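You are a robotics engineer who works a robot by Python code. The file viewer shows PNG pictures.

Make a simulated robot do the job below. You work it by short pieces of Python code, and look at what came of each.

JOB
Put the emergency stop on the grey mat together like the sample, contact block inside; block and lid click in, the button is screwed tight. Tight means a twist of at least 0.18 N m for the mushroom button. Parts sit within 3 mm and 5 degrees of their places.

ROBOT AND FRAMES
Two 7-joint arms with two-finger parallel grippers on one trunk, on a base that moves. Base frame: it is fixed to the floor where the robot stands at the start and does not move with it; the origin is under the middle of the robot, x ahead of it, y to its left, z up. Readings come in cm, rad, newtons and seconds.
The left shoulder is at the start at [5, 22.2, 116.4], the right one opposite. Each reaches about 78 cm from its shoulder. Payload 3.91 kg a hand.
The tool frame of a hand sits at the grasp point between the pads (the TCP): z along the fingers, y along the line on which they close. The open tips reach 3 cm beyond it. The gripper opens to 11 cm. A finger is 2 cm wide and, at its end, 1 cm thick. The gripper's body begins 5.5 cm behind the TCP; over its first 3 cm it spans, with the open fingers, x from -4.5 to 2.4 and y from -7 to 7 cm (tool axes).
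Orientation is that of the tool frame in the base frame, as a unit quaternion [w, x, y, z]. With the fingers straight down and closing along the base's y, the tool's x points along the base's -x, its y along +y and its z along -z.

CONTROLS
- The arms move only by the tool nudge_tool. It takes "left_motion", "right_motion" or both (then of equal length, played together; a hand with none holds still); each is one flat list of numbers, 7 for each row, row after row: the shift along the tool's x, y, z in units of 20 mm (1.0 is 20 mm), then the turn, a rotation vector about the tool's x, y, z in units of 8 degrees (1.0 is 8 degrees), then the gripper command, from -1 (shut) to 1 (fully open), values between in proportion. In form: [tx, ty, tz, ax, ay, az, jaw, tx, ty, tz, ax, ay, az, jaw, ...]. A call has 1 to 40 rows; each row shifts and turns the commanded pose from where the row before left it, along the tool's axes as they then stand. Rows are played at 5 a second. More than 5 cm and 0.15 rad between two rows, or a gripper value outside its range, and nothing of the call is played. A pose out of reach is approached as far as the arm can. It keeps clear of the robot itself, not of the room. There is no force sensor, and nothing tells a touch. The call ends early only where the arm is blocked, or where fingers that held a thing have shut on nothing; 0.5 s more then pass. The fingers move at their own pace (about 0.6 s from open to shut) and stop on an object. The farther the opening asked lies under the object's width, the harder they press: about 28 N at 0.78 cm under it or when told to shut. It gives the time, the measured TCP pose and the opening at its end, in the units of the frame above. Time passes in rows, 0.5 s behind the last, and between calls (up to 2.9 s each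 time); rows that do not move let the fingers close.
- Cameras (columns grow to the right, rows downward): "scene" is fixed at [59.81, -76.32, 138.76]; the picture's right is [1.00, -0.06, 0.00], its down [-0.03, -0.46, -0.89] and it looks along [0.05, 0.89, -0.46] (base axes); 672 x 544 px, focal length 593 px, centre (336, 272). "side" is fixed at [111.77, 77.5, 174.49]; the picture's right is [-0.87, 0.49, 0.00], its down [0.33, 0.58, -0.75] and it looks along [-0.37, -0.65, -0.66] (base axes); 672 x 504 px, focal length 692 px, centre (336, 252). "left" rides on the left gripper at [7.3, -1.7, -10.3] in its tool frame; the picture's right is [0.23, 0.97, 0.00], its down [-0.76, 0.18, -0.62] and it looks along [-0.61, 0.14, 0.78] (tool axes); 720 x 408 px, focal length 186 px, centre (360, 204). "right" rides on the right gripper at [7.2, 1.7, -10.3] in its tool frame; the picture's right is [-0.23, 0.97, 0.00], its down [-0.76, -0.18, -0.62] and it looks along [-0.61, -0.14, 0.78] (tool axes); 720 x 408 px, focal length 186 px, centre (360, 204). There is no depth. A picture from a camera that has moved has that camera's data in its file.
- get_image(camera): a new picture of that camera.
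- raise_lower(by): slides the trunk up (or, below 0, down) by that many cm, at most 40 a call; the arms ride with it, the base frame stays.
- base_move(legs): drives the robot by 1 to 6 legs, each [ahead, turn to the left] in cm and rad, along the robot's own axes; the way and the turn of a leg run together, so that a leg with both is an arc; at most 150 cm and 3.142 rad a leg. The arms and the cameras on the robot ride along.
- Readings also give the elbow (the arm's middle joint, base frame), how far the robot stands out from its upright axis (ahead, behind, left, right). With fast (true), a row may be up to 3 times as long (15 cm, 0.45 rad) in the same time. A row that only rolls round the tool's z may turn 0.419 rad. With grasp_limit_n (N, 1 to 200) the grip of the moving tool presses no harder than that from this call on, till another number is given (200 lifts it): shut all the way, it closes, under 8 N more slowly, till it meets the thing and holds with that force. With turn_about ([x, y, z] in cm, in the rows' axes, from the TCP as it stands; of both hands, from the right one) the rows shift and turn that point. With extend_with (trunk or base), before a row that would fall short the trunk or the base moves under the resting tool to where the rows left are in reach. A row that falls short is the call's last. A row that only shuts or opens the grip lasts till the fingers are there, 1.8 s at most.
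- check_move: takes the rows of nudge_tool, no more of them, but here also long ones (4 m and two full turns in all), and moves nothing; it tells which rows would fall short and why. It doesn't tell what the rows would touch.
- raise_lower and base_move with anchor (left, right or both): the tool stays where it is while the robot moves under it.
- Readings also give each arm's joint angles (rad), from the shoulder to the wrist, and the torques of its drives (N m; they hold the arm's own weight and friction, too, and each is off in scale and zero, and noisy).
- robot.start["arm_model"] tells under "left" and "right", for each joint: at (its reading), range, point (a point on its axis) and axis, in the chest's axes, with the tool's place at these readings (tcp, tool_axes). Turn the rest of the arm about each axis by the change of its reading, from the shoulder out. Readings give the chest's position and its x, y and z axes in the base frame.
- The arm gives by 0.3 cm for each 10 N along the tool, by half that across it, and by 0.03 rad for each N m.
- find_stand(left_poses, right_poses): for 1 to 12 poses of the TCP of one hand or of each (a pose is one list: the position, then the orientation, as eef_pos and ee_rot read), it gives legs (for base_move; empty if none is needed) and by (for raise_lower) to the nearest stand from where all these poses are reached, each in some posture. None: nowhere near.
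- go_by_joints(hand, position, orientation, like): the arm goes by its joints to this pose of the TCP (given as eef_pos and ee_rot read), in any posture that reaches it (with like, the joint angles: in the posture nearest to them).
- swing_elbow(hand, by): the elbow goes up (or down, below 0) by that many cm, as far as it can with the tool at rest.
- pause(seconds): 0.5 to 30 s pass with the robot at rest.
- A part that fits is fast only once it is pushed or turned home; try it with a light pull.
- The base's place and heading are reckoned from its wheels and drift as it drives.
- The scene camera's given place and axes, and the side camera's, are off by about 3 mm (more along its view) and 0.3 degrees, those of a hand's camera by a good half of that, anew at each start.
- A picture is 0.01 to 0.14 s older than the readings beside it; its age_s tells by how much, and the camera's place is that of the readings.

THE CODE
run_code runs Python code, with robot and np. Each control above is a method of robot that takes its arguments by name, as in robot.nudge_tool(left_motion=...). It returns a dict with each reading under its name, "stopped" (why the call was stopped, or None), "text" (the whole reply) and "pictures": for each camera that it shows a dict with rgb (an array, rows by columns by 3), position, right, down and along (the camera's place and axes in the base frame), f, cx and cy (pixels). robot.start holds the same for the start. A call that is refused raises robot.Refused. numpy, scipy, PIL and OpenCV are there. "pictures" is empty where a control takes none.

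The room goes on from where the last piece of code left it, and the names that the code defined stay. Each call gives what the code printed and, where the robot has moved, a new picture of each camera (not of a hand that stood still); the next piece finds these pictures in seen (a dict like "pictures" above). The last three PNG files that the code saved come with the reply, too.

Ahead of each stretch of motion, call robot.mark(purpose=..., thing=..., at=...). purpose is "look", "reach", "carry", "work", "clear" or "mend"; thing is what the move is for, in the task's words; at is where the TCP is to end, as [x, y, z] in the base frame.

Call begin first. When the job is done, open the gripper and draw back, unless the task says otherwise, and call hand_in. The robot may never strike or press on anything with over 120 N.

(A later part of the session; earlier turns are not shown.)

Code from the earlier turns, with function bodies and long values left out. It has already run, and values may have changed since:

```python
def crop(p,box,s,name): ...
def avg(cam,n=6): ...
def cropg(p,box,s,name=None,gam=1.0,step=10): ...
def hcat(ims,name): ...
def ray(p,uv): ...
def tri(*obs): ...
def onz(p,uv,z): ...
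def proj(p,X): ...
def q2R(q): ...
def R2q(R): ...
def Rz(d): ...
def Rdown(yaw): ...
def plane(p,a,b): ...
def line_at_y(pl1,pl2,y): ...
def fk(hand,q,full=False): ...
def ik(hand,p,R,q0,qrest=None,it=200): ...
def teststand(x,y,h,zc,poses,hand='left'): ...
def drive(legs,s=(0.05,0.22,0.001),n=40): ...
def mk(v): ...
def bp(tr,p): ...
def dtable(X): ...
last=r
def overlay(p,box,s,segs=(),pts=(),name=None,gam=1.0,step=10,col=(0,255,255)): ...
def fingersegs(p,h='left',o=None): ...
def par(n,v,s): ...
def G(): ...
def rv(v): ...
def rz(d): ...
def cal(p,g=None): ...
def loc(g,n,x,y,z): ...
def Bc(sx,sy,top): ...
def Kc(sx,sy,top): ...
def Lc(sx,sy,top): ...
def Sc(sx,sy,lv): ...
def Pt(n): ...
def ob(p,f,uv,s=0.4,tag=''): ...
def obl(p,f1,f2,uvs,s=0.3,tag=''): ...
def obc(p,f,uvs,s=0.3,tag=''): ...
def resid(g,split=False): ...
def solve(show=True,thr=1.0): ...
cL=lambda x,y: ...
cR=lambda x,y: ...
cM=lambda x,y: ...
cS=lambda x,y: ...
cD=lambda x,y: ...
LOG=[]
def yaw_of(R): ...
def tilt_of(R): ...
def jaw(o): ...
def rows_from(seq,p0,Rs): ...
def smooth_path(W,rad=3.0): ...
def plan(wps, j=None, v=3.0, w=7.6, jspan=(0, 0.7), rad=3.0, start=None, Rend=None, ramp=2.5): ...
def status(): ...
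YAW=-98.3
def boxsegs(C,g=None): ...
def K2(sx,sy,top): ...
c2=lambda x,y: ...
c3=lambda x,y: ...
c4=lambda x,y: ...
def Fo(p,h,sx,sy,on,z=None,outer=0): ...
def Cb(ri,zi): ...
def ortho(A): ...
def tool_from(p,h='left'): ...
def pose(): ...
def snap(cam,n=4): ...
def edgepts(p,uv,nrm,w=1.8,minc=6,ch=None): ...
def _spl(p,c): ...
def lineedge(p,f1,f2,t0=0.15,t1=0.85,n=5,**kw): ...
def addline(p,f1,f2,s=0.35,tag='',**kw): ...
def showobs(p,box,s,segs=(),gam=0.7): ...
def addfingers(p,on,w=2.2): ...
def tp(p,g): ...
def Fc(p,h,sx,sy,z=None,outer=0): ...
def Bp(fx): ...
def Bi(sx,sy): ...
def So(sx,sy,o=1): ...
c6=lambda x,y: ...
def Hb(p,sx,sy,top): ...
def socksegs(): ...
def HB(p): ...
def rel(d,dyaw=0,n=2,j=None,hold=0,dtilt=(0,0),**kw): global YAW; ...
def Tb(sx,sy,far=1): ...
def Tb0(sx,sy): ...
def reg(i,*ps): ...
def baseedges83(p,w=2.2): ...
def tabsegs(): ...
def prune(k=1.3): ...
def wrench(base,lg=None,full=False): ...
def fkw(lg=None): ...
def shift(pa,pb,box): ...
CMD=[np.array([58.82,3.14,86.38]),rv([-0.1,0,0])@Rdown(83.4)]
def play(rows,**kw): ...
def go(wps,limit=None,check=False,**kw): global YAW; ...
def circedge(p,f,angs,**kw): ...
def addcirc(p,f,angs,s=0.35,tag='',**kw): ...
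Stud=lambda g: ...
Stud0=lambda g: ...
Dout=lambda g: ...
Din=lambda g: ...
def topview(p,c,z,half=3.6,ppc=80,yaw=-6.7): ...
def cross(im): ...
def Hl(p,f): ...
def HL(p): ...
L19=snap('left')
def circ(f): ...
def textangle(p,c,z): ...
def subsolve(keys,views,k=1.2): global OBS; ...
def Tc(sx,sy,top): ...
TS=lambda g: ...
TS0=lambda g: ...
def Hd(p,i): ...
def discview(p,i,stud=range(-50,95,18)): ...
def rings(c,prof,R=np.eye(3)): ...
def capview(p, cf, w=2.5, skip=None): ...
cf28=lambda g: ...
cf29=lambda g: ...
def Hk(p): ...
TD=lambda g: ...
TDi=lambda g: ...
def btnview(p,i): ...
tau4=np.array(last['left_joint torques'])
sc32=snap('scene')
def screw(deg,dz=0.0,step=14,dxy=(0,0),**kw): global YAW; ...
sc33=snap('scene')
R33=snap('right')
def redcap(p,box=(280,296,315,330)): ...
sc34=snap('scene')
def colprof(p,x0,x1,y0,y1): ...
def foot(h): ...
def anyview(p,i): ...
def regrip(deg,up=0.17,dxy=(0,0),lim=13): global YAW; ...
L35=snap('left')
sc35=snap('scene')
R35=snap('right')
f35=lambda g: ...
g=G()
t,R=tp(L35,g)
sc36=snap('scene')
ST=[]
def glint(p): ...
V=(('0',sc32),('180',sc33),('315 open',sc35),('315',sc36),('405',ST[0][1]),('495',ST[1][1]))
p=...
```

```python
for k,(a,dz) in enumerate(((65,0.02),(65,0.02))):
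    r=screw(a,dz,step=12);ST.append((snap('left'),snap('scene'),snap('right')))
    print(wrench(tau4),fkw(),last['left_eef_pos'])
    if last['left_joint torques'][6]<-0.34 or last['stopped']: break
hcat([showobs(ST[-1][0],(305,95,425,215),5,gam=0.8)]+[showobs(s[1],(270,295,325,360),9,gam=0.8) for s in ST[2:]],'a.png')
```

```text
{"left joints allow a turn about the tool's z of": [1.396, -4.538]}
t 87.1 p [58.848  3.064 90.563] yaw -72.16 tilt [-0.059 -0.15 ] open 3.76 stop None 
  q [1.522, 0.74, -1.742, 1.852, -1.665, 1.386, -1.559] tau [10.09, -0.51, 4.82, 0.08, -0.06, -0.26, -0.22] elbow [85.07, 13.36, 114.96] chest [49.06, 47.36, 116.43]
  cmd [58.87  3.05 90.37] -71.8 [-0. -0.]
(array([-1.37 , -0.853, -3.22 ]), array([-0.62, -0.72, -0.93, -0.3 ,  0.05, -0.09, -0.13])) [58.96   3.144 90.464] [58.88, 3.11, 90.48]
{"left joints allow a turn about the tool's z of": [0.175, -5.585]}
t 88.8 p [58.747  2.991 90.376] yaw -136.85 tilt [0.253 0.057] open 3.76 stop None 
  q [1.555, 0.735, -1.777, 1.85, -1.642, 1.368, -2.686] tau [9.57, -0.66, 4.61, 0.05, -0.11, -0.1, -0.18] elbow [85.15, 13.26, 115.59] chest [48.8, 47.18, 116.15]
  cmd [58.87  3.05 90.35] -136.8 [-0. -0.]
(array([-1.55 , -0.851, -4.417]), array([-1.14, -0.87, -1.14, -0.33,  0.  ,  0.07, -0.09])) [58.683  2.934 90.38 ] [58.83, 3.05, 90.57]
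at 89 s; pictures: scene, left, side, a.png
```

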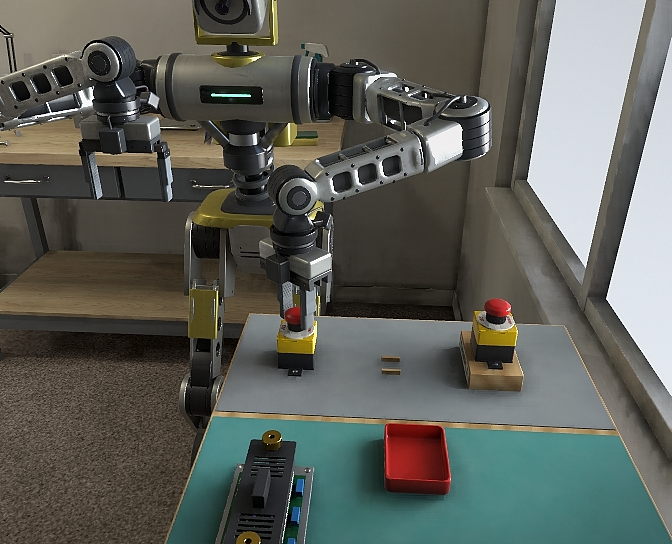

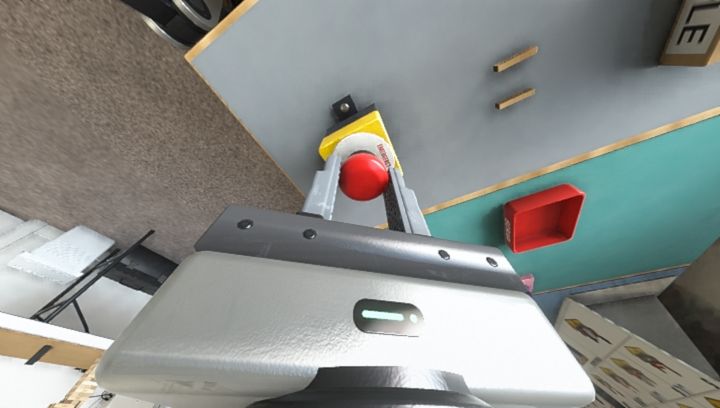

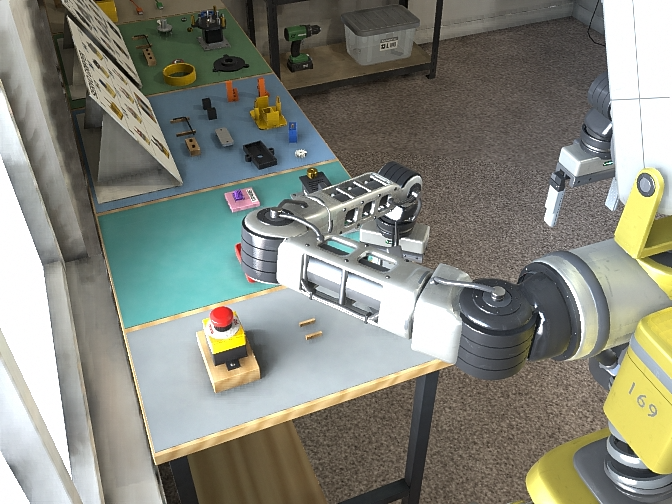

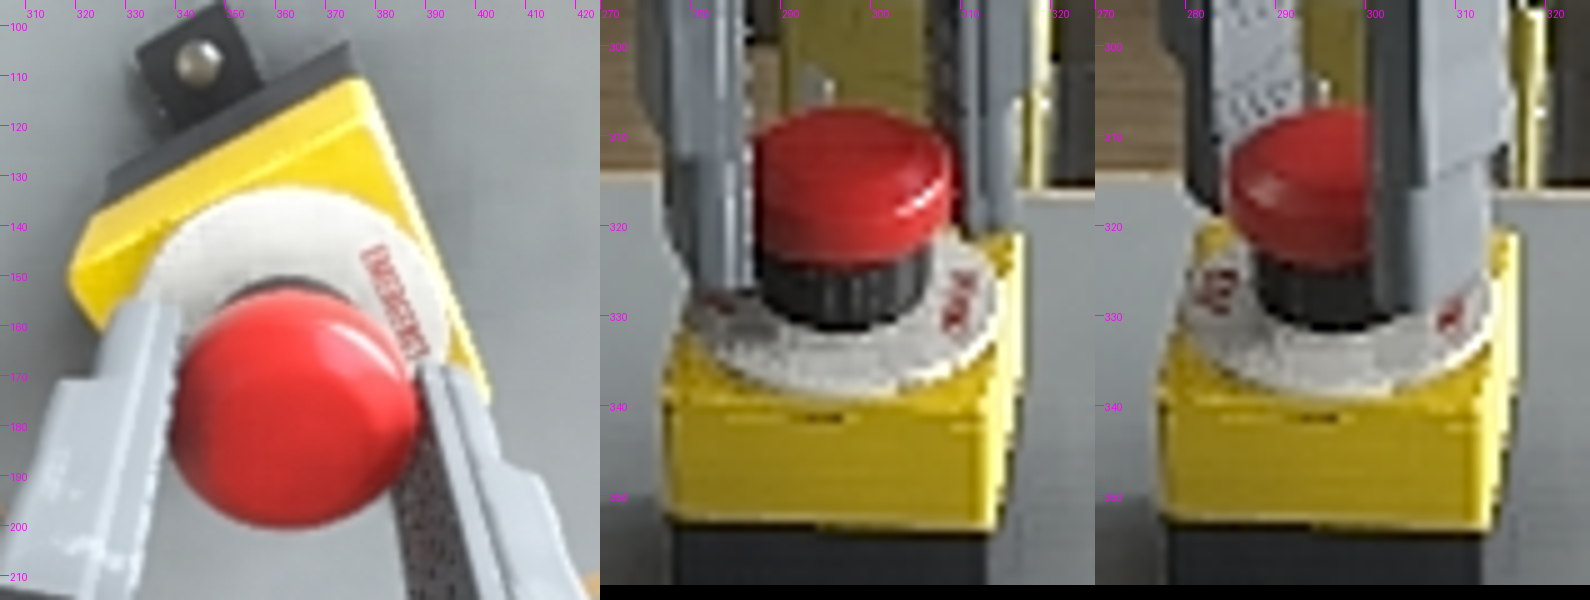

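```python
r=regrip(310,up=0.12)
L37=snap('left');sc37=snap('scene')
reg('L37',L37);p=L37
addline(p,Tc(1,1,1),Tc(-1,1,1),t0=0.1,t1=0.9,n=6,minc=15,w=2.4);addline(p,Tc(1,-1,1),Tc(-1,-1,1),t0=0.08,t1=0.35,n=4,minc=15,w=2.4);addline(p,Tc(1,-1,0),Tc(1,1,0),n=5,minc=15,s=0.6,w=2.4);addcirc(p,TD,[-65,-55,-45,-35,20,30,40,50],minc=15,w=2.4)
par('b37',[0,0,0.4],np.array([.02,.02,.15]));f37=lambda g:Tc(0,0,1)(g)+g['b37'];capview(L37,f37)
subsolve(['n_L37','b37'],[L37]);g=G();t,R=tp(L37,g);e=R.T@(f37(g)-t);print('button in tool',e)
if np.abs(e[:2]).max()<0.15:
    r=play([0,0,0,0,0,0,-1],grasp_limit_n=13)
    ST2=[(snap('left'),snap('scene'),snap('right'))]
    for k,(a,dz) in enumerate(((90,0.1),(60,0.03),(60,0.02))):
        r=screw(a,dz,step=12);ST2.append((snap('left'),snap('scene'),snap('right')))
        print(wrench(tau4),fkw(),last['left_eef_pos'])
        if last['left_joint torques'][6]<-0.31 or last['stopped']: break
    hcat([showobs(ST2[-1][0],(305,95,425,215),4,gam=0.8)]+[showobs(s[1],(275,298,320,350),7,gam=0.8) for s in ST2],'a.png')
```

```text
{"left joints allow a turn about the tool's z of": [5.585, -0.175]}
t 92.8 p [58.833  3.057 90.518] yaw 173.34 tilt [0.226 0.172] open 5.23 stop None 
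  q [1.436, 0.745, -1.628, 1.848, -1.705, 1.459, 2.714] tau [10.47, 0.67, 5.68, 0.33, -0.06, -0.17, -0.1] elbow [85.28, 13.66, 112.99] chest [48.93, 47.34, 116.42]
  cmd [58.87  3.05 90.47] 173.2 [-0. -0.]
pruned 5
n_L37 [-0.04  -0.032 -0.085 -0.019  0.011 -0.007] +- [0.022 0.02  0.04  0.066 0.066 0.069]
b37 [-0.01  -0.009  0.389] +- [0.017 0.012 0.041]
cost 50.1 42
button in tool [ 0.015 -0.023  4.082]
{"left joints allow a turn about the tool's z of": [5.585, -0.175]}
t 94.3 p [58.907  3.197 90.514] yaw 173.47 tilt [ 0.128 -0.07 ] open 3.76 stop None 
  q [1.436, 0.747, -1.628, 1.852, -1.709, 1.457, 2.719] tau [10.61, 0.17, 5.36, 0.44, -0.16, -0.15, -0.12] elbow [85.28, 13.66, 112.99] chest [48.92, 47.34, 116.42]
  cmd [58.87  3.05 90.47] 173.2 [-0. -0.]
{"left joints allow a turn about the tool's z of": [4.014, -1.745]}
t 96.5 p [58.809  3.113 90.517] yaw 83.11 tilt [0.296 0.009] open 3.76 stop None 
  q [1.464, 0.74, -1.672, 1.85, -1.696, 1.435, 1.15] tau [11.05, -0.38, 5.31, 0.65, -0.03, -0.25, -0.19] elbow [85.37, 13.22, 113.47] chest [49.0, 47.38, 116.54]
  cmd [58.87  3.05 90.37] 83.2 [-0. -0.]
(array([-0.777,  0.5  ,  0.069]), array([ 0.34, -0.59, -0.44,  0.27,  0.08, -0.08, -0.1 ])) [58.834  3.265 90.474] [58.79, 3.07, 90.53]
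{"left joints allow a turn about the tool's z of": [2.967, -2.793]}
t 98.0 p [58.721  3.108 90.464] yaw 23.30 tilt [ 0.377 -0.076] open 3.76 stop None 
  q [1.492, 0.74, -1.707, 1.85, -1.681, 1.41, 0.106] tau [10.71, -0.37, 5.47, 0.01, 0.06, -0.06, -0.2] elbow [85.04, 13.61, 114.6] chest [49.01, 47.39, 116.5]
  cmd [58.87  3.05 90.34] 23.2 [-0. -0.]
(array([-0.909, -0.648, -1.084]), array([ 0.  , -0.58, -0.28, -0.37,  0.17,  0.11, -0.11])) [58.874  3.222 90.439] [58.82, 3.12, 90.38]
{"left joints allow a turn about the tool's z of": [1.92, -3.84]}
t 99.4 p [58.831  3.096 90.345] yaw -36.59 tilt [0.126 0.001] open 3.76 stop None 
  q [1.522, 0.738, -1.742, 1.85, -1.665, 1.388, -0.937] tau [11.09, 0.32, 5.5, 0.47, -0.17, -0.22, -0.2] elbow [85.07, 13.6, 114.81] chest [49.02, 47.48, 116.37]
  cmd [58.87  3.05 90.32] -36.8 [-0. -0.]
(array([0.46 , 0.147, 0.551]), array([ 0.38,  0.11, -0.25,  0.09, -0.06, -0.05, -0.11])) [58.912  3.251 90.392] [58.84, 3.11, 90.39]
at 99 s; pictures: scene, left, side, a.png
```

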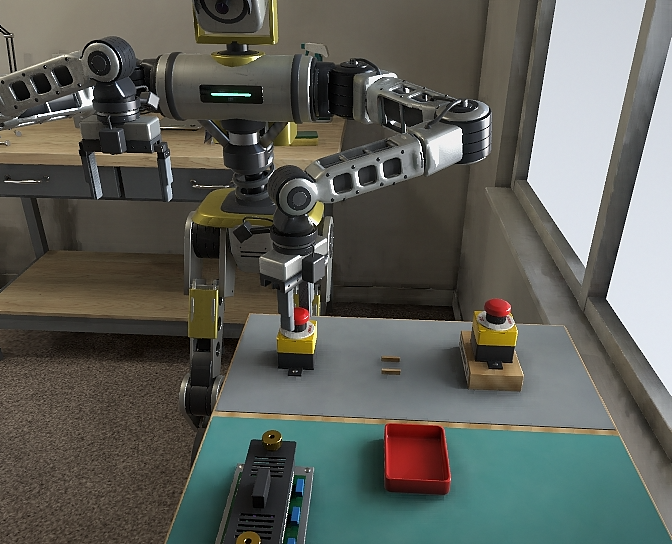

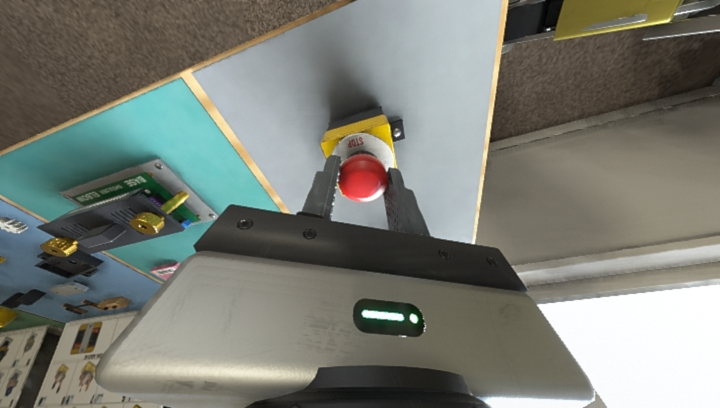

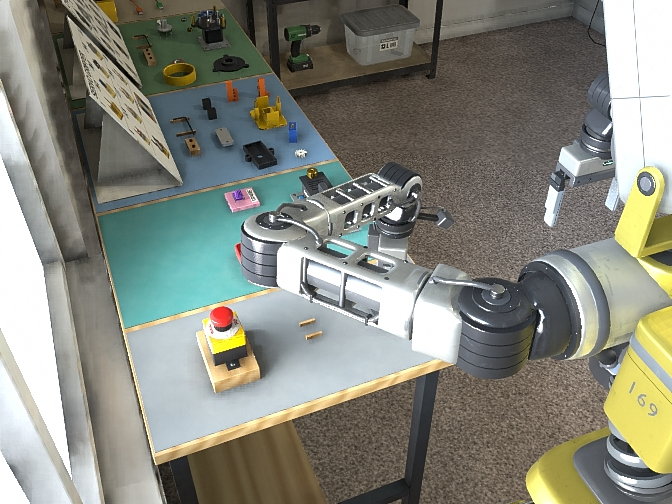

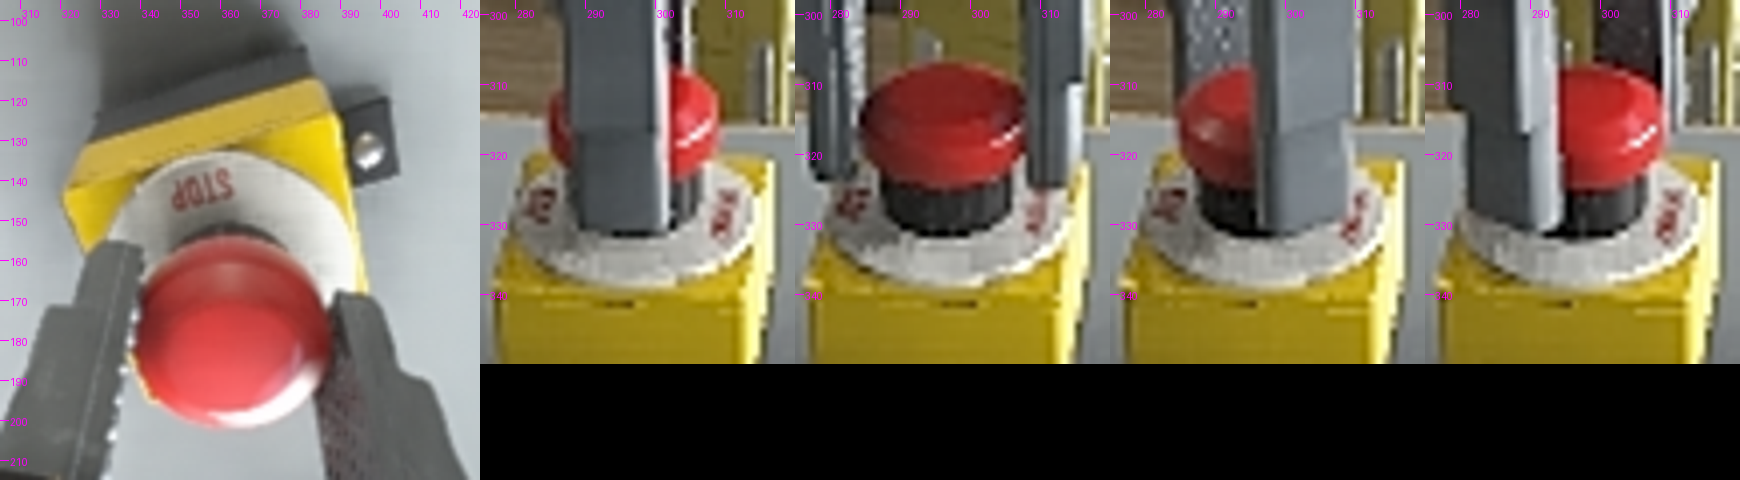

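```python
def capedge(p,x0,x1):
    a=colprof(p,x0,x1,318,330);v=a[:,0]-a[:,1];ref=v[:3].mean();return 318+v.clip(0).sum()/ref
V=[('0',sc32),('180',sc33),('315a',sc34),('315',sc36),('405',ST[0][1]),('495',ST[1][1]),('560',ST[2][1]),('625a',ST[3][1]),('625',ST2[0][1]),('715',ST2[1][1]),('775',ST2[2][1]),('835',ST2[3][1])]
for nm,p in V: print(nm,round(capedge(p,302,305),2),round(capedge(p,291,294),2),round(capedge(p,296,299),2), colprof(p,295,299,329,335)[:,1].round(0))
hcat([cropg(p,(283,302,311,336),12,gam=0.6) for p in (ST[0][1],ST[2][1],ST2[1][1],ST2[2][1],ST2[3][1])],'a.png')
hcat([cropg(p,(520,115,580,170),9,gam=0.6) for p in (ST2[0][2],ST2[2][2],ST2[3][2])],'b.png')
cropg(L19,(520,0,720,150),6,'c.png',gam=0.7)
```

```text
0 321.87 318.0 318.0 [ 59.  12.   6. 165. 154. 167.]
180 322.3 318.0 318.0 [ 71.  19.   0. 155. 145. 160.]
315a 318.0 323.4 323.39 [ 18.  20.   1. 151. 149. 162.]
315 322.55 318.0 318.0 [ 64.  57.   0. 155. 143. 158.]
405 322.84 323.42 323.88 [ 30.  29.   5. 165. 153. 169.]
495 322.98 318.0 318.0 [ 62.  68.   2. 135. 138. 156.]
560 323.24 323.56 324.06 [ 31.  26.   4. 139. 133. 160.]
625a 318.0 323.94 323.81 [ 21.  22.   3. 131. 136. 153.]
625 323.38 318.0 318.0 [ 66.  62.  13. 128. 132. 151.]
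715 323.38 323.98 324.3 [ 28.  28.   6. 159. 145. 165.]
775 318.0 323.88 317.0 [ 42.  36.   8. 105. 156. 162.]
835 324.15 326.06 324.18 [ 22.  24.   7.  80. 170. 171.]
at 99 s; pictures: a.png, b.png, c.png
```

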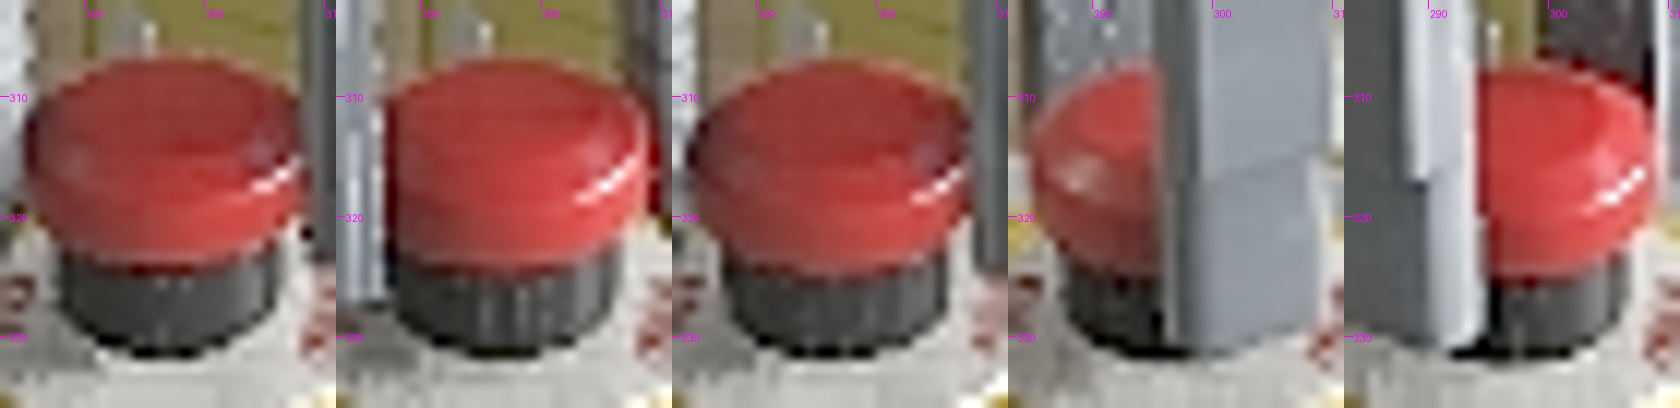

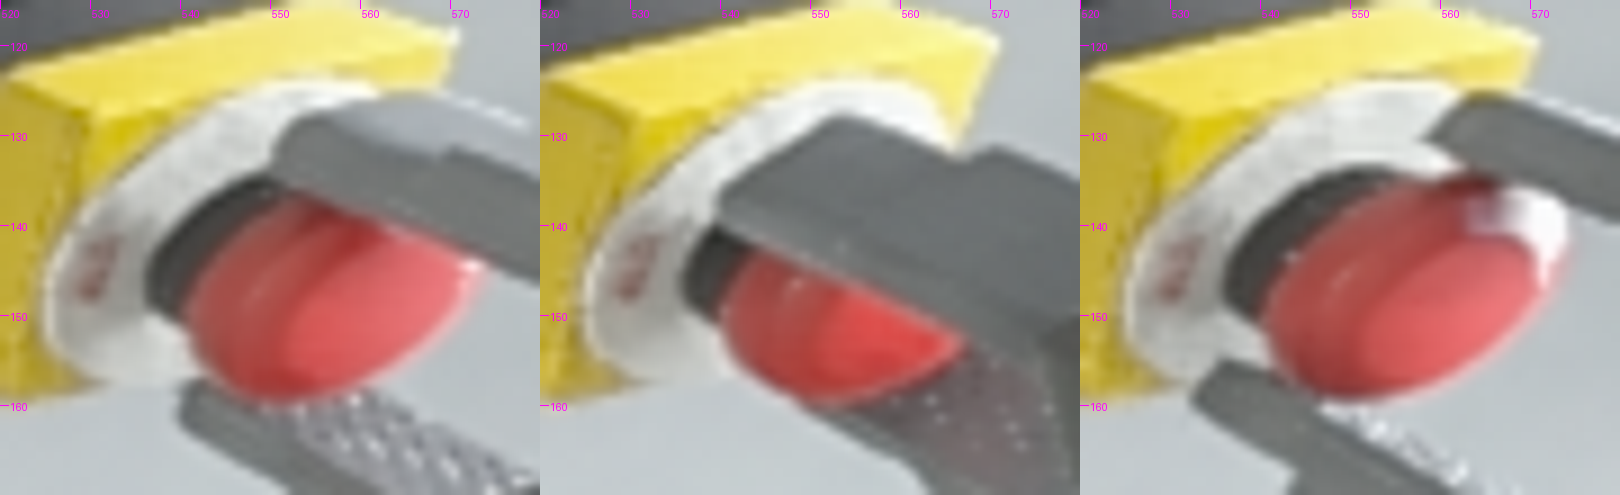

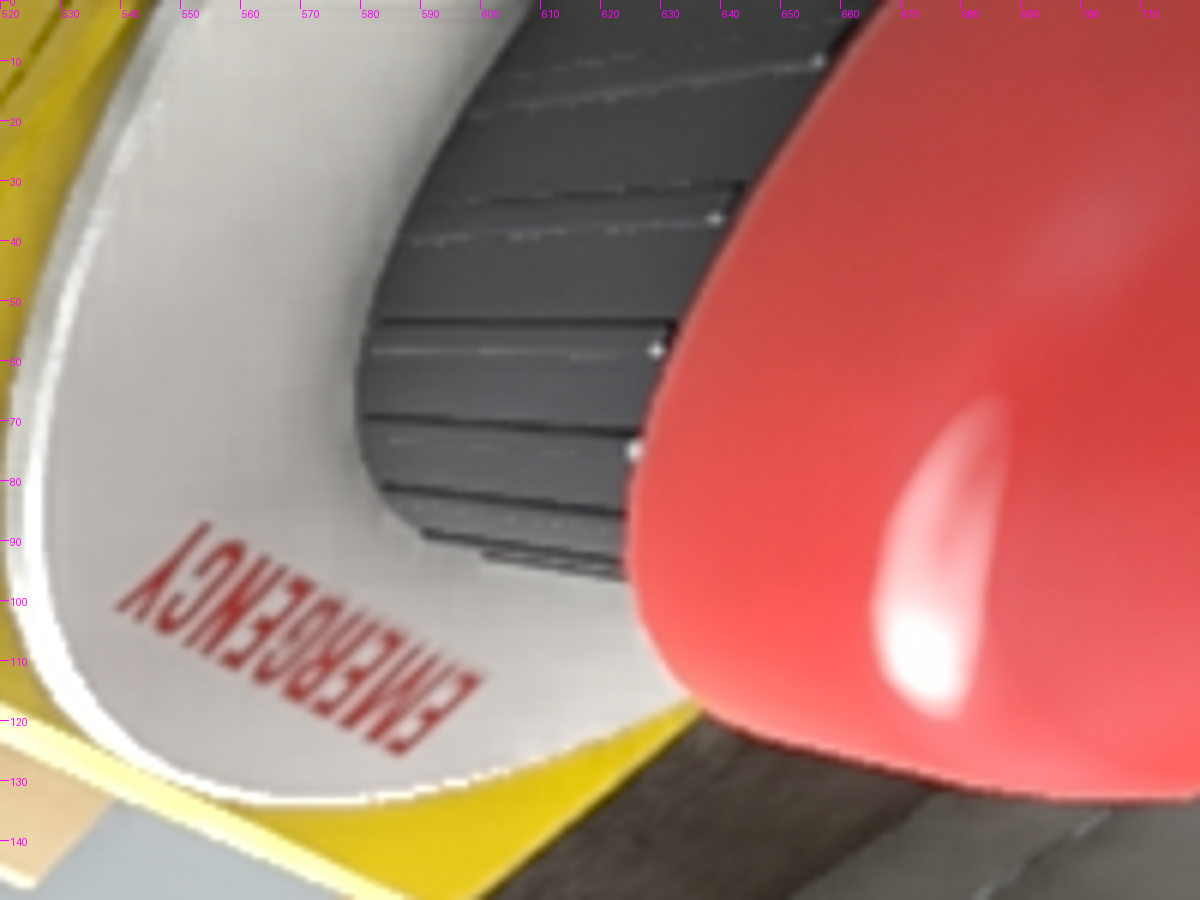

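```python
def tight(): return last['left_joint torques'][6]<-0.31 or last['stopped']
def centred(p,i,h):
    reg(i,p)
    addline(p,Tc(1,1,1),Tc(-1,1,1),t0=0.1,t1=0.9,n=6,minc=15,w=2.4);addline(p,Tc(1,-1,1),Tc(-1,-1,1),t0=0.08,t1=0.35,n=4,minc=15,w=2.4);addline(p,Tc(1,-1,0),Tc(1,1,0),n=5,minc=15,s=0.6,w=2.4);addcirc(p,TD,[-65,-55,-45,-35,20,30,40,50],minc=15,w=2.4)
    par('b'+i,[0,0,h],np.array([.02,.02,.15]));f=lambda g:Tc(0,0,1)(g)+g['b'+i];capview(p,f)
    subsolve(['n_'+i,'b'+i],[p]);g=G();t,R=tp(p,g);e=R.T@(f(g)-t);print('button in tool',e);return np.abs(e[:2]).max()<0.15
r=screw(105,0.05,step=12);ST2.append((snap('left'),snap('scene'),snap('right')))
ST3=[ST2[-1]]
if not tight():
    r=regrip(315,up=0.05)
    L38=snap('left')
    if centred(L38,'L38',0.28):
        r=play([0,0,0,0,0,0,-1],grasp_limit_n=13)
        ST3.append((snap('left'),snap('scene'),snap('right')))
        for k,(a,dz) in enumerate(((90,0.06),(90,0.04))):
            r=screw(a,dz,step=12);ST3.append((snap('left'),snap('scene'),snap('right')))
            print(wrench(tau4),fkw(),last['left_eef_pos'])
            if tight(): break
for s in ST3: p=s[1];print(round(capedge(p,302,305),2),round(capedge(p,291,294),2),round(capedge(p,296,299),2), colprof(p,295,299,329,335)[:,1].round(0))
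hcat([showobs(ST3[-1][0],(305,95,425,215),4,gam=0.8)]+[showobs(s[1],(275,298,320,350),7,gam=0.8) for s in ST3],'a.png')
```

```text
{"left joints allow a turn about the tool's z of": [0.175, -5.76]}
t 101.8 p [58.68   3.128 90.375] yaw -141.74 tilt [ 0.073 -0.108] open 3.76 stop None 
  q [1.548, 0.737, -1.775, 1.854, -1.653, 1.365, -2.772] tau [10.55, 0.34, 5.35, 0.09, -0.1, -0.17, -0.18] elbow [84.95, 13.31, 115.49] chest [49.02, 47.48, 116.35]
  cmd [58.87  3.05 90.27] -141.8 [-0. -0.]
{"left joints allow a turn about the tool's z of": [5.585, -0.175]}
t 105.8 p [58.798  3.179 90.32 ] yaw 173.40 tilt [0.304 0.058] open 5.15 stop None 
  q [1.442, 0.745, -1.646, 1.85, -1.709, 1.445, 2.719] tau [10.94, 0.33, 5.68, -0.06, 0.0, -0.02, -0.19] elbow [85.61, 13.67, 113.09] chest [49.03, 47.47, 116.41]
  cmd [58.87  3.05 90.32] 173.2 [-0. -0.]
pruned 5
n_L38 [-0.006 -0.119 -0.052 -0.046  0.011  0.017] +- [0.022 0.02  0.039 0.067 0.066 0.068]
bL38 [-0.02  -0.     0.267] +- [0.017 0.012 0.04 ]
cost 36.6 42
button in tool [ 0.001 -0.014  4.038]
{"left joints allow a turn about the tool's z of": [5.585, -0.175]}
t 107.1 p [58.806  3.175 90.351] yaw 173.41 tilt [0.295 0.047] open 3.74 stop None 
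  q [1.442, 0.745, -1.644, 1.85, -1.709, 1.447, 2.719] tau [10.72, 0.06, 5.45, 0.47, -0.08, -0.16, -0.18] elbow [85.61, 13.67, 113.09] chest [49.03, 47.48, 116.41]
  cmd [58.87  3.05 90.32] 173.2 [-0. -0.]
{"left joints allow a turn about the tool's z of": [4.014, -1.745]}
t 109.7 p [58.789  3.115 90.229] yaw 83.07 tilt [0.157 0.241] open 3.74 stop None 
  q [1.47, 0.742, -1.684, 1.845, -1.691, 1.421, 1.143] tau [11.75, -0.13, 6.5, -0.09, -0.09, -0.01, -0.07] elbow [85.08, 13.43, 114.12] chest [49.02, 47.47, 116.62]
  cmd [58.87  3.05 90.26] 83.2 [-0. -0.]
(array([-0.578, -1.19 ,  1.731]), array([ 1.04, -0.34,  0.75, -0.47,  0.02,  0.16,  0.02])) [58.922  3.236 90.395] [58.85, 3.22, 90.32]
{"left joints allow a turn about the tool's z of": [2.443, -3.316]}
t 112.4 p [58.894  3.098 90.317] yaw -6.62 tilt [ 0.148 -0.175] open 3.74 stop None 
  q [1.499, 0.738, -1.721, 1.85, -1.681, 1.398, -0.412] tau [9.87, -0.68, 5.26, -0.22, -0.33, -0.28, -0.31] elbow [85.52, 13.66, 114.51] chest [48.91, 47.38, 116.52]
  cmd [58.87  3.05 90.22] -6.8 [-0. -0.]
(array([-2.273, -2.09 , -4.079]), array([-0.84, -0.89, -0.49, -0.6 , -0.22, -0.11, -0.22])) [58.737  3.198 90.312] [58.76, 3.12, 90.34]
318.0 324.45 323.88 [ 19.  19.   3.  66. 176. 169.]
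324.2 318.0 318.0 [ 66.  63.  54.  46. 172. 164.]
324.81 324.35 325.1 [ 25.  25.  22.   0. 204. 179.]
324.59 318.0 318.0 [ 64.  63.  63.   6. 157. 170.]
at 112 s; pictures: scene, left, side, a.png
```

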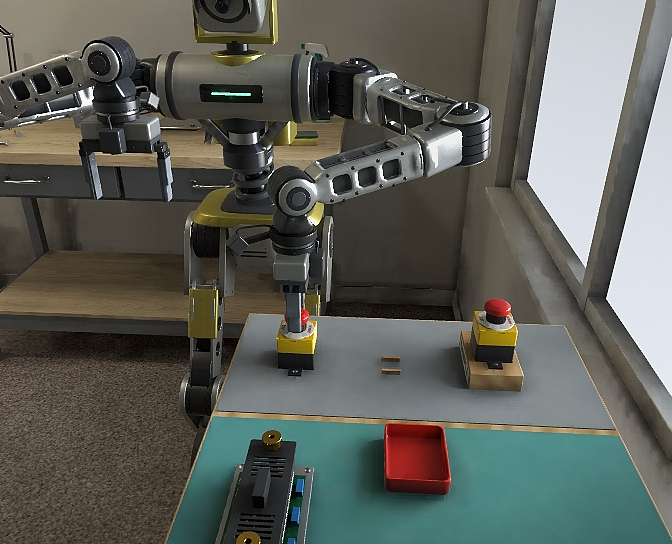

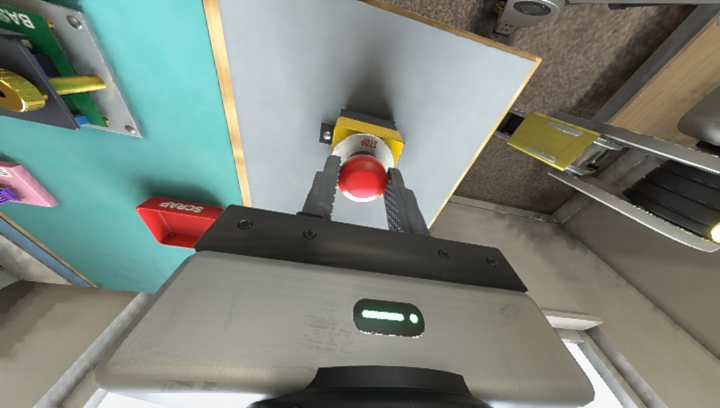

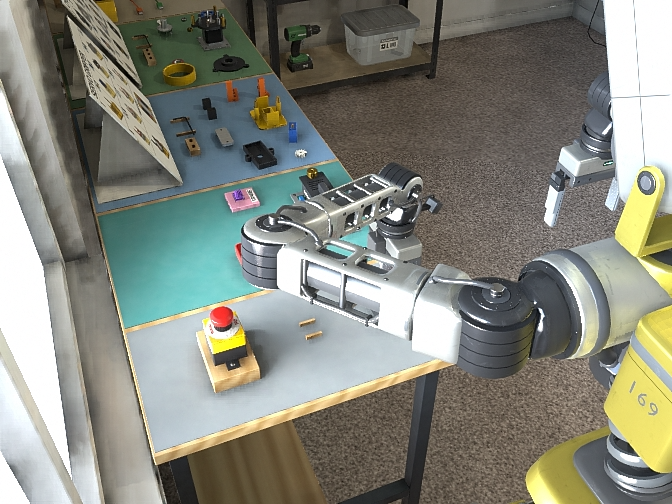

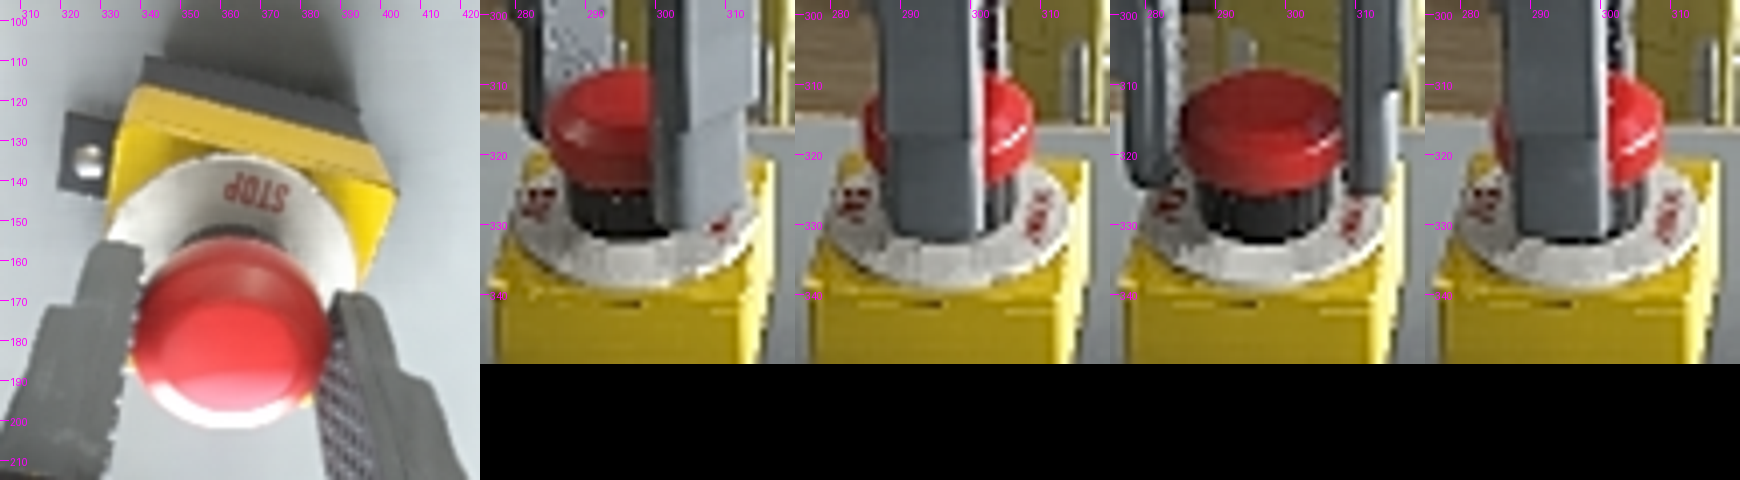

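```python
r=screw(24,0.0,step=6);ST3.append((snap('left'),snap('scene'),snap('right')))
print(wrench(tau4),fkw(),last['left_eef_pos'])
for s in ST3[-2:]: p=s[1];print(round(capedge(p,302,305),2), colprof(p,295,299,329,335)[:,1].round(0))
g=G()
hcat([cross(topview(s[0],g['base'],g['mat'][0]+5.95,ppc=70)) for s in ST3[-2:]]+[showobs(ST3[-1][1],(275,298,320,350),9,gam=0.8)],'a.png')
```

```text
{"left joints allow a turn about the tool's z of": [2.094, -3.84]}
t 113.7 p [58.902  3.101 90.289] yaw -30.05 tilt [-0.005 -0.249] open 3.78 stop None 
  q [1.522, 0.742, -1.749, 1.854, -1.67, 1.377, -0.822] tau [11.01, -0.24, 5.32, 1.24, 0.23, -0.05, -0.37] elbow [85.24, 13.44, 114.92] chest [48.91, 47.35, 116.49]
  cmd [58.87  3.05 90.22] -30.8 [-0. -0.]
(array([0.108, 2.557, 1.575]), array([ 0.3 , -0.45, -0.43,  0.86,  0.34,  0.12, -0.28])) [58.862  3.151 90.305] [58.93, 3.2, 90.2]
324.59 [ 64.  63.  63.   6. 157. 170.]
324.87 [ 93.  51.  13.   1. 171. 170.]
at 114 s; pictures: scene, left, side, a.png
```

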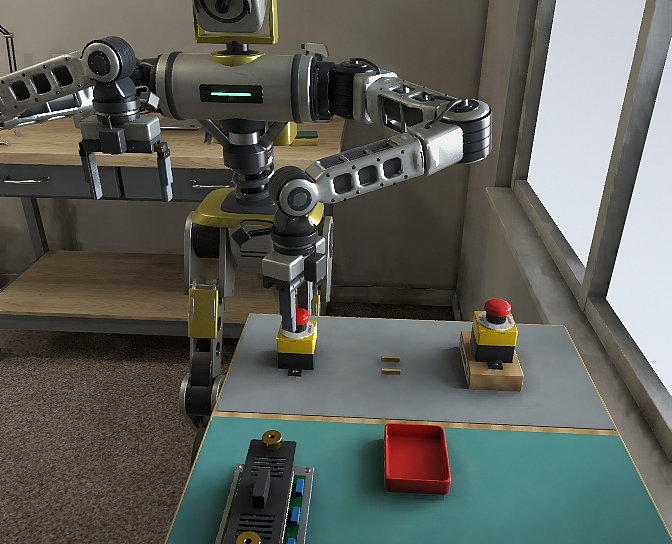

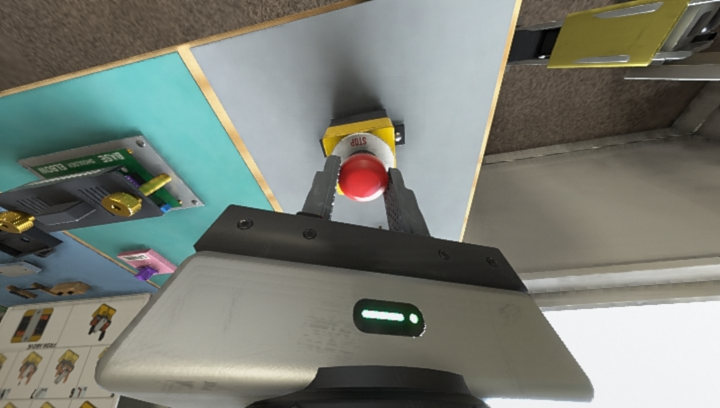

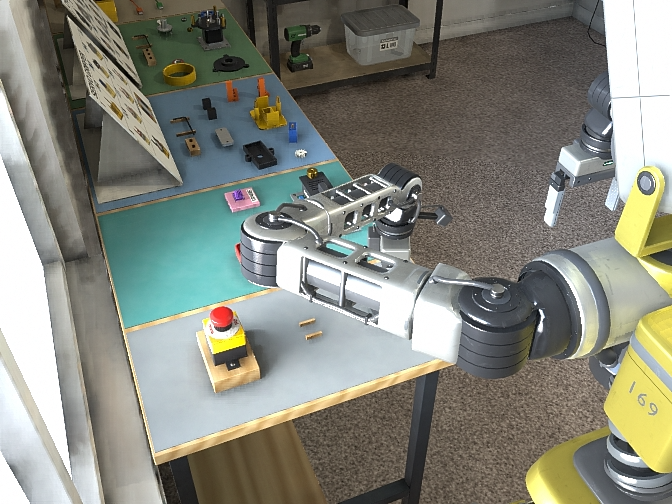

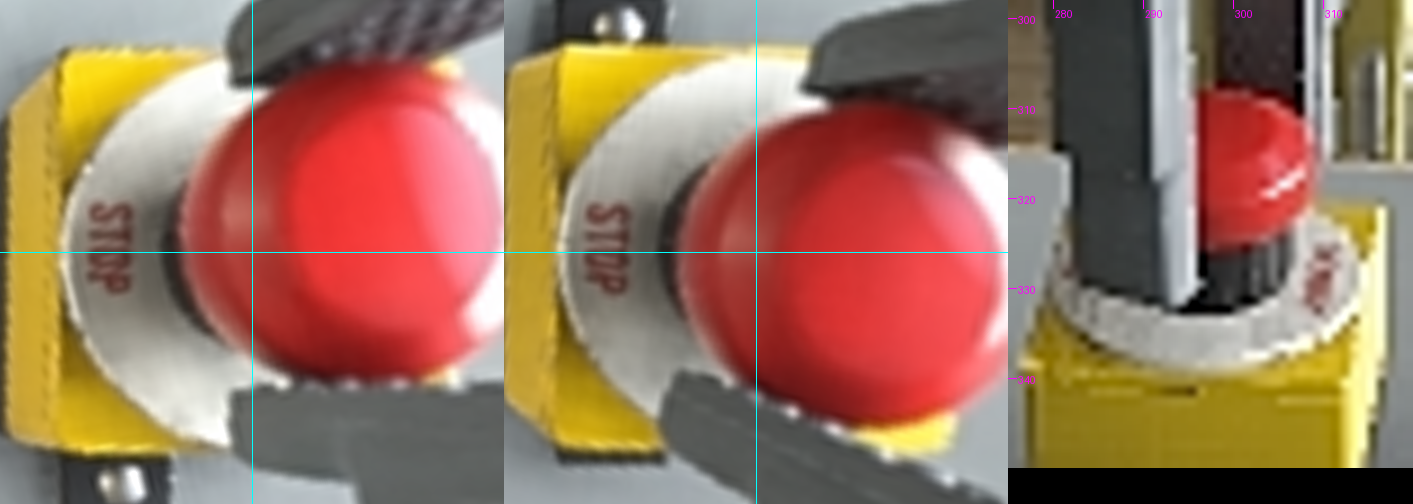

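```python
idle=[l['left_joint torques'][6] for l in LOG[:32]];print('idle',np.mean(idle),np.std(idle))
YAW-=12
r=play([0,0,0,0,0,2/8,-1]+[0,0,0,0,0,3.5/8,-1]*2+[0,0,0,0,0,3/8,-1],grasp_limit_n=20)
ST3.append((snap('left'),snap('scene'),snap('right')))
print(wrench(tau4),fkw(),last['left_eef_pos'],yaw_of(q2R(last['left_ee_rot'])))
hcat([cropg(s[1],(285,315,311,338),18,gam=0.6) for s in ST3[-3:]],'a.png')
hcat([cropg(s[0],(325,125,405,210),6,gam=0.7) for s in ST3[-3:]],'b.png')
```

```text
idle -0.1453125 0.041607118907105306
{"left joints allow a turn about the tool's z of": [1.92, -4.014]}
t 115.0 p [58.749  3.046 90.185] yaw -42.13 tilt [ 0.389 -0.004] open 3.75 stop None 
  q [1.524, 0.735, -1.752, 1.848, -1.667, 1.382, -1.031] tau [10.86, 0.08, 5.62, 0.87, -0.31, -0.25, -0.4] elbow [85.06, 13.2, 114.98] chest [48.91, 47.37, 116.49]
  cmd [58.87  3.05 90.22] -42.8 [-0. -0.]
(array([-0.106,  0.739,  0.528]), array([ 0.15, -0.13, -0.13,  0.49, -0.2 , -0.08, -0.31])) [58.816  3.141 90.292] [58.88, 3.21, 90.2] -42.091481625425374
at 115 s; pictures: scene, left, side, a.png, b.png
```

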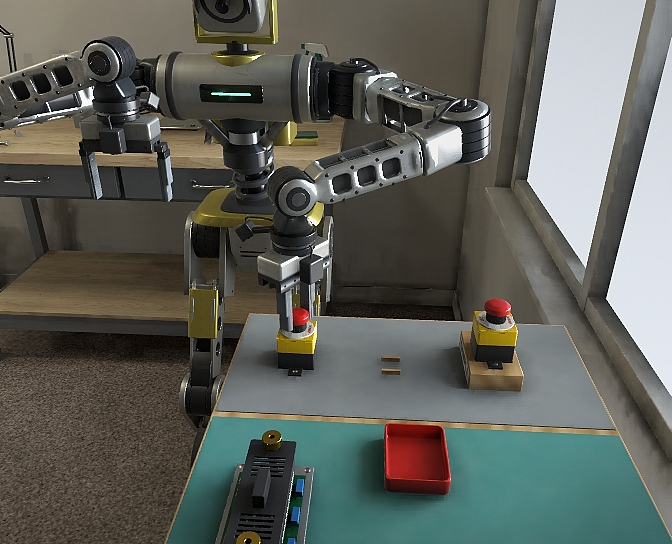

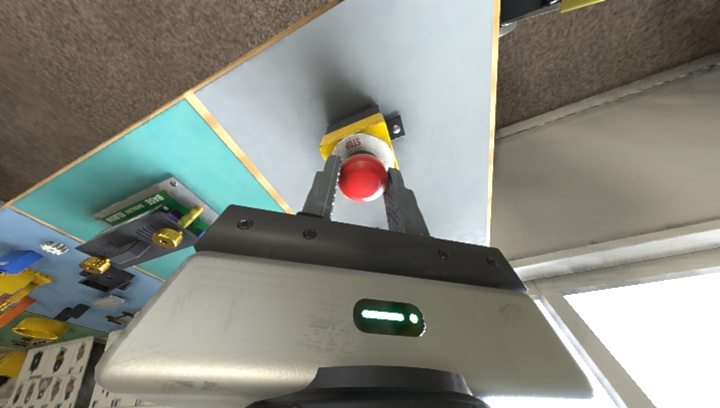

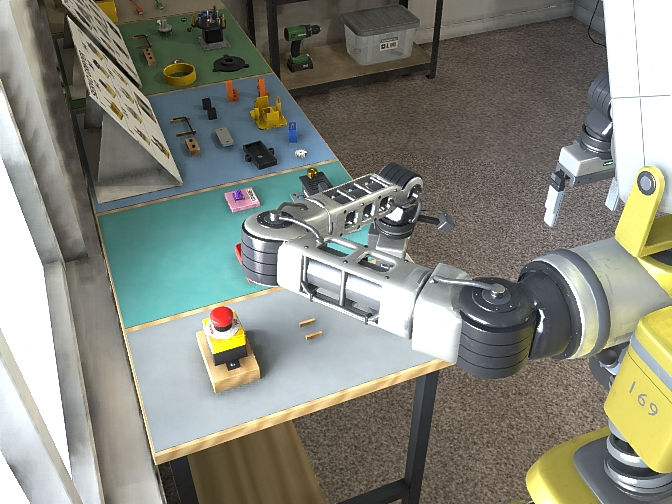

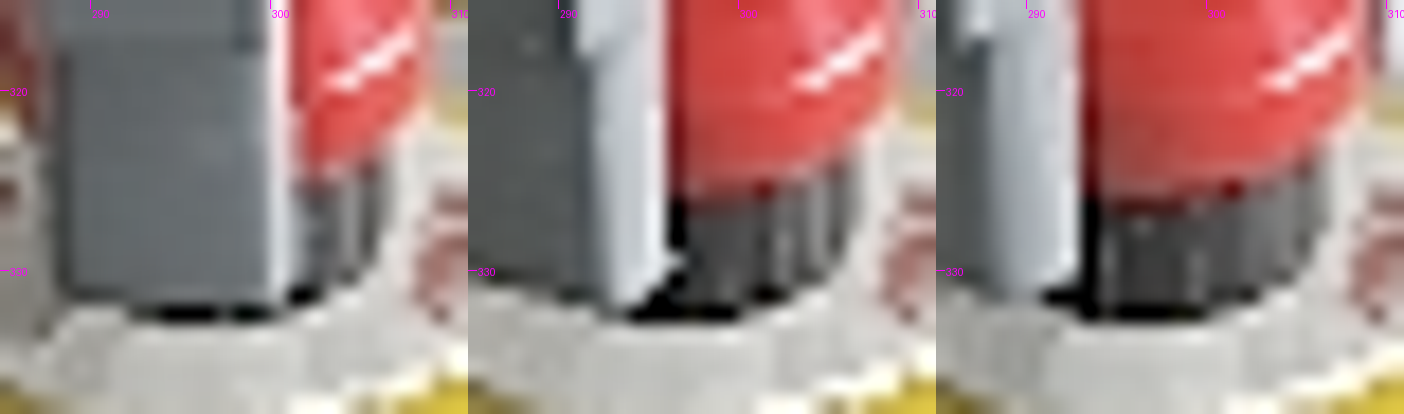

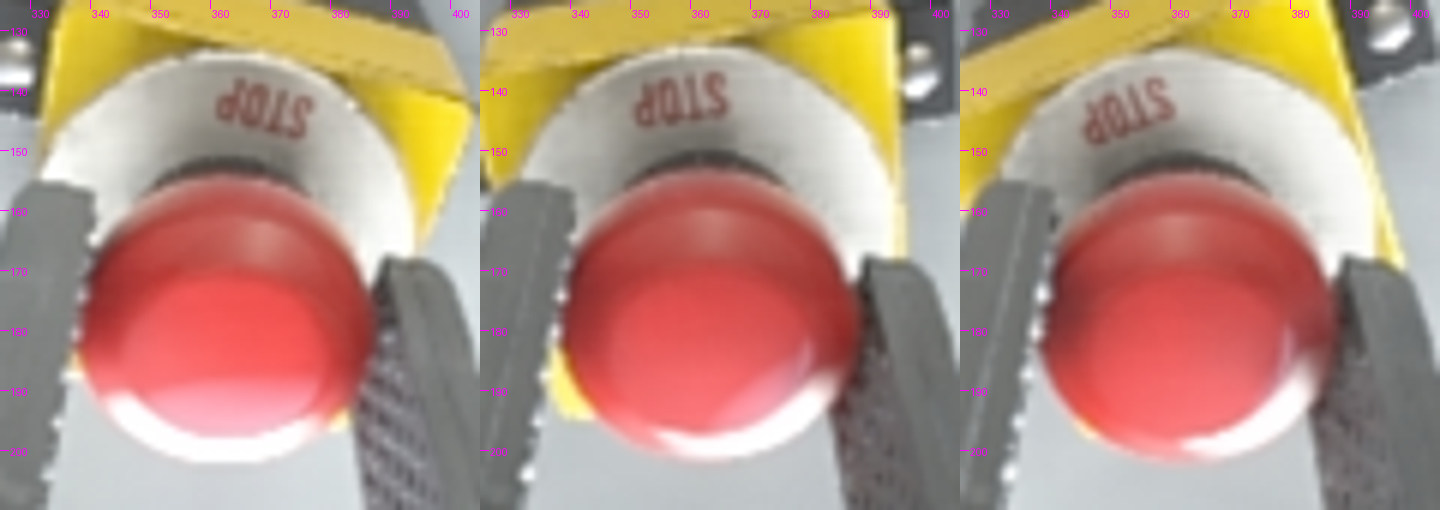

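```python
YAW-=15
r=play([0,0,0,0,0,5/8,-1]*3)
ST3.append((snap('left'),snap('scene'),snap('right')))
print(wrench(tau4),fkw(),last['left_eef_pos'],yaw_of(q2R(last['left_ee_rot'])))
hcat([cropg(s[1],(285,315,311,338),18,gam=0.6) for s in ST3[-3:]],'a.png')
```

```text
{"left joints allow a turn about the tool's z of": [1.571, -4.363]}
t 116.0 p [58.904  3.127 90.244] yaw -57.21 tilt [ 0.346 -0.129] open 3.76 stop None 
  q [1.525, 0.735, -1.752, 1.85, -1.667, 1.381, -1.293] tau [10.98, -0.08, 5.58, 0.24, -0.13, -0.21, -0.5] elbow [84.86, 13.27, 114.61] chest [48.92, 47.37, 116.5]
  cmd [58.87  3.05 90.22] -57.8 [-0. -0.]
(array([-0.462, -0.484, -0.233]), array([ 0.27, -0.29, -0.17, -0.14, -0.02, -0.04, -0.41])) [58.778  3.17  90.34 ] [58.89, 3.21, 90.2] -57.12943638870725
at 116 s; pictures: scene, left, side, a.png
```

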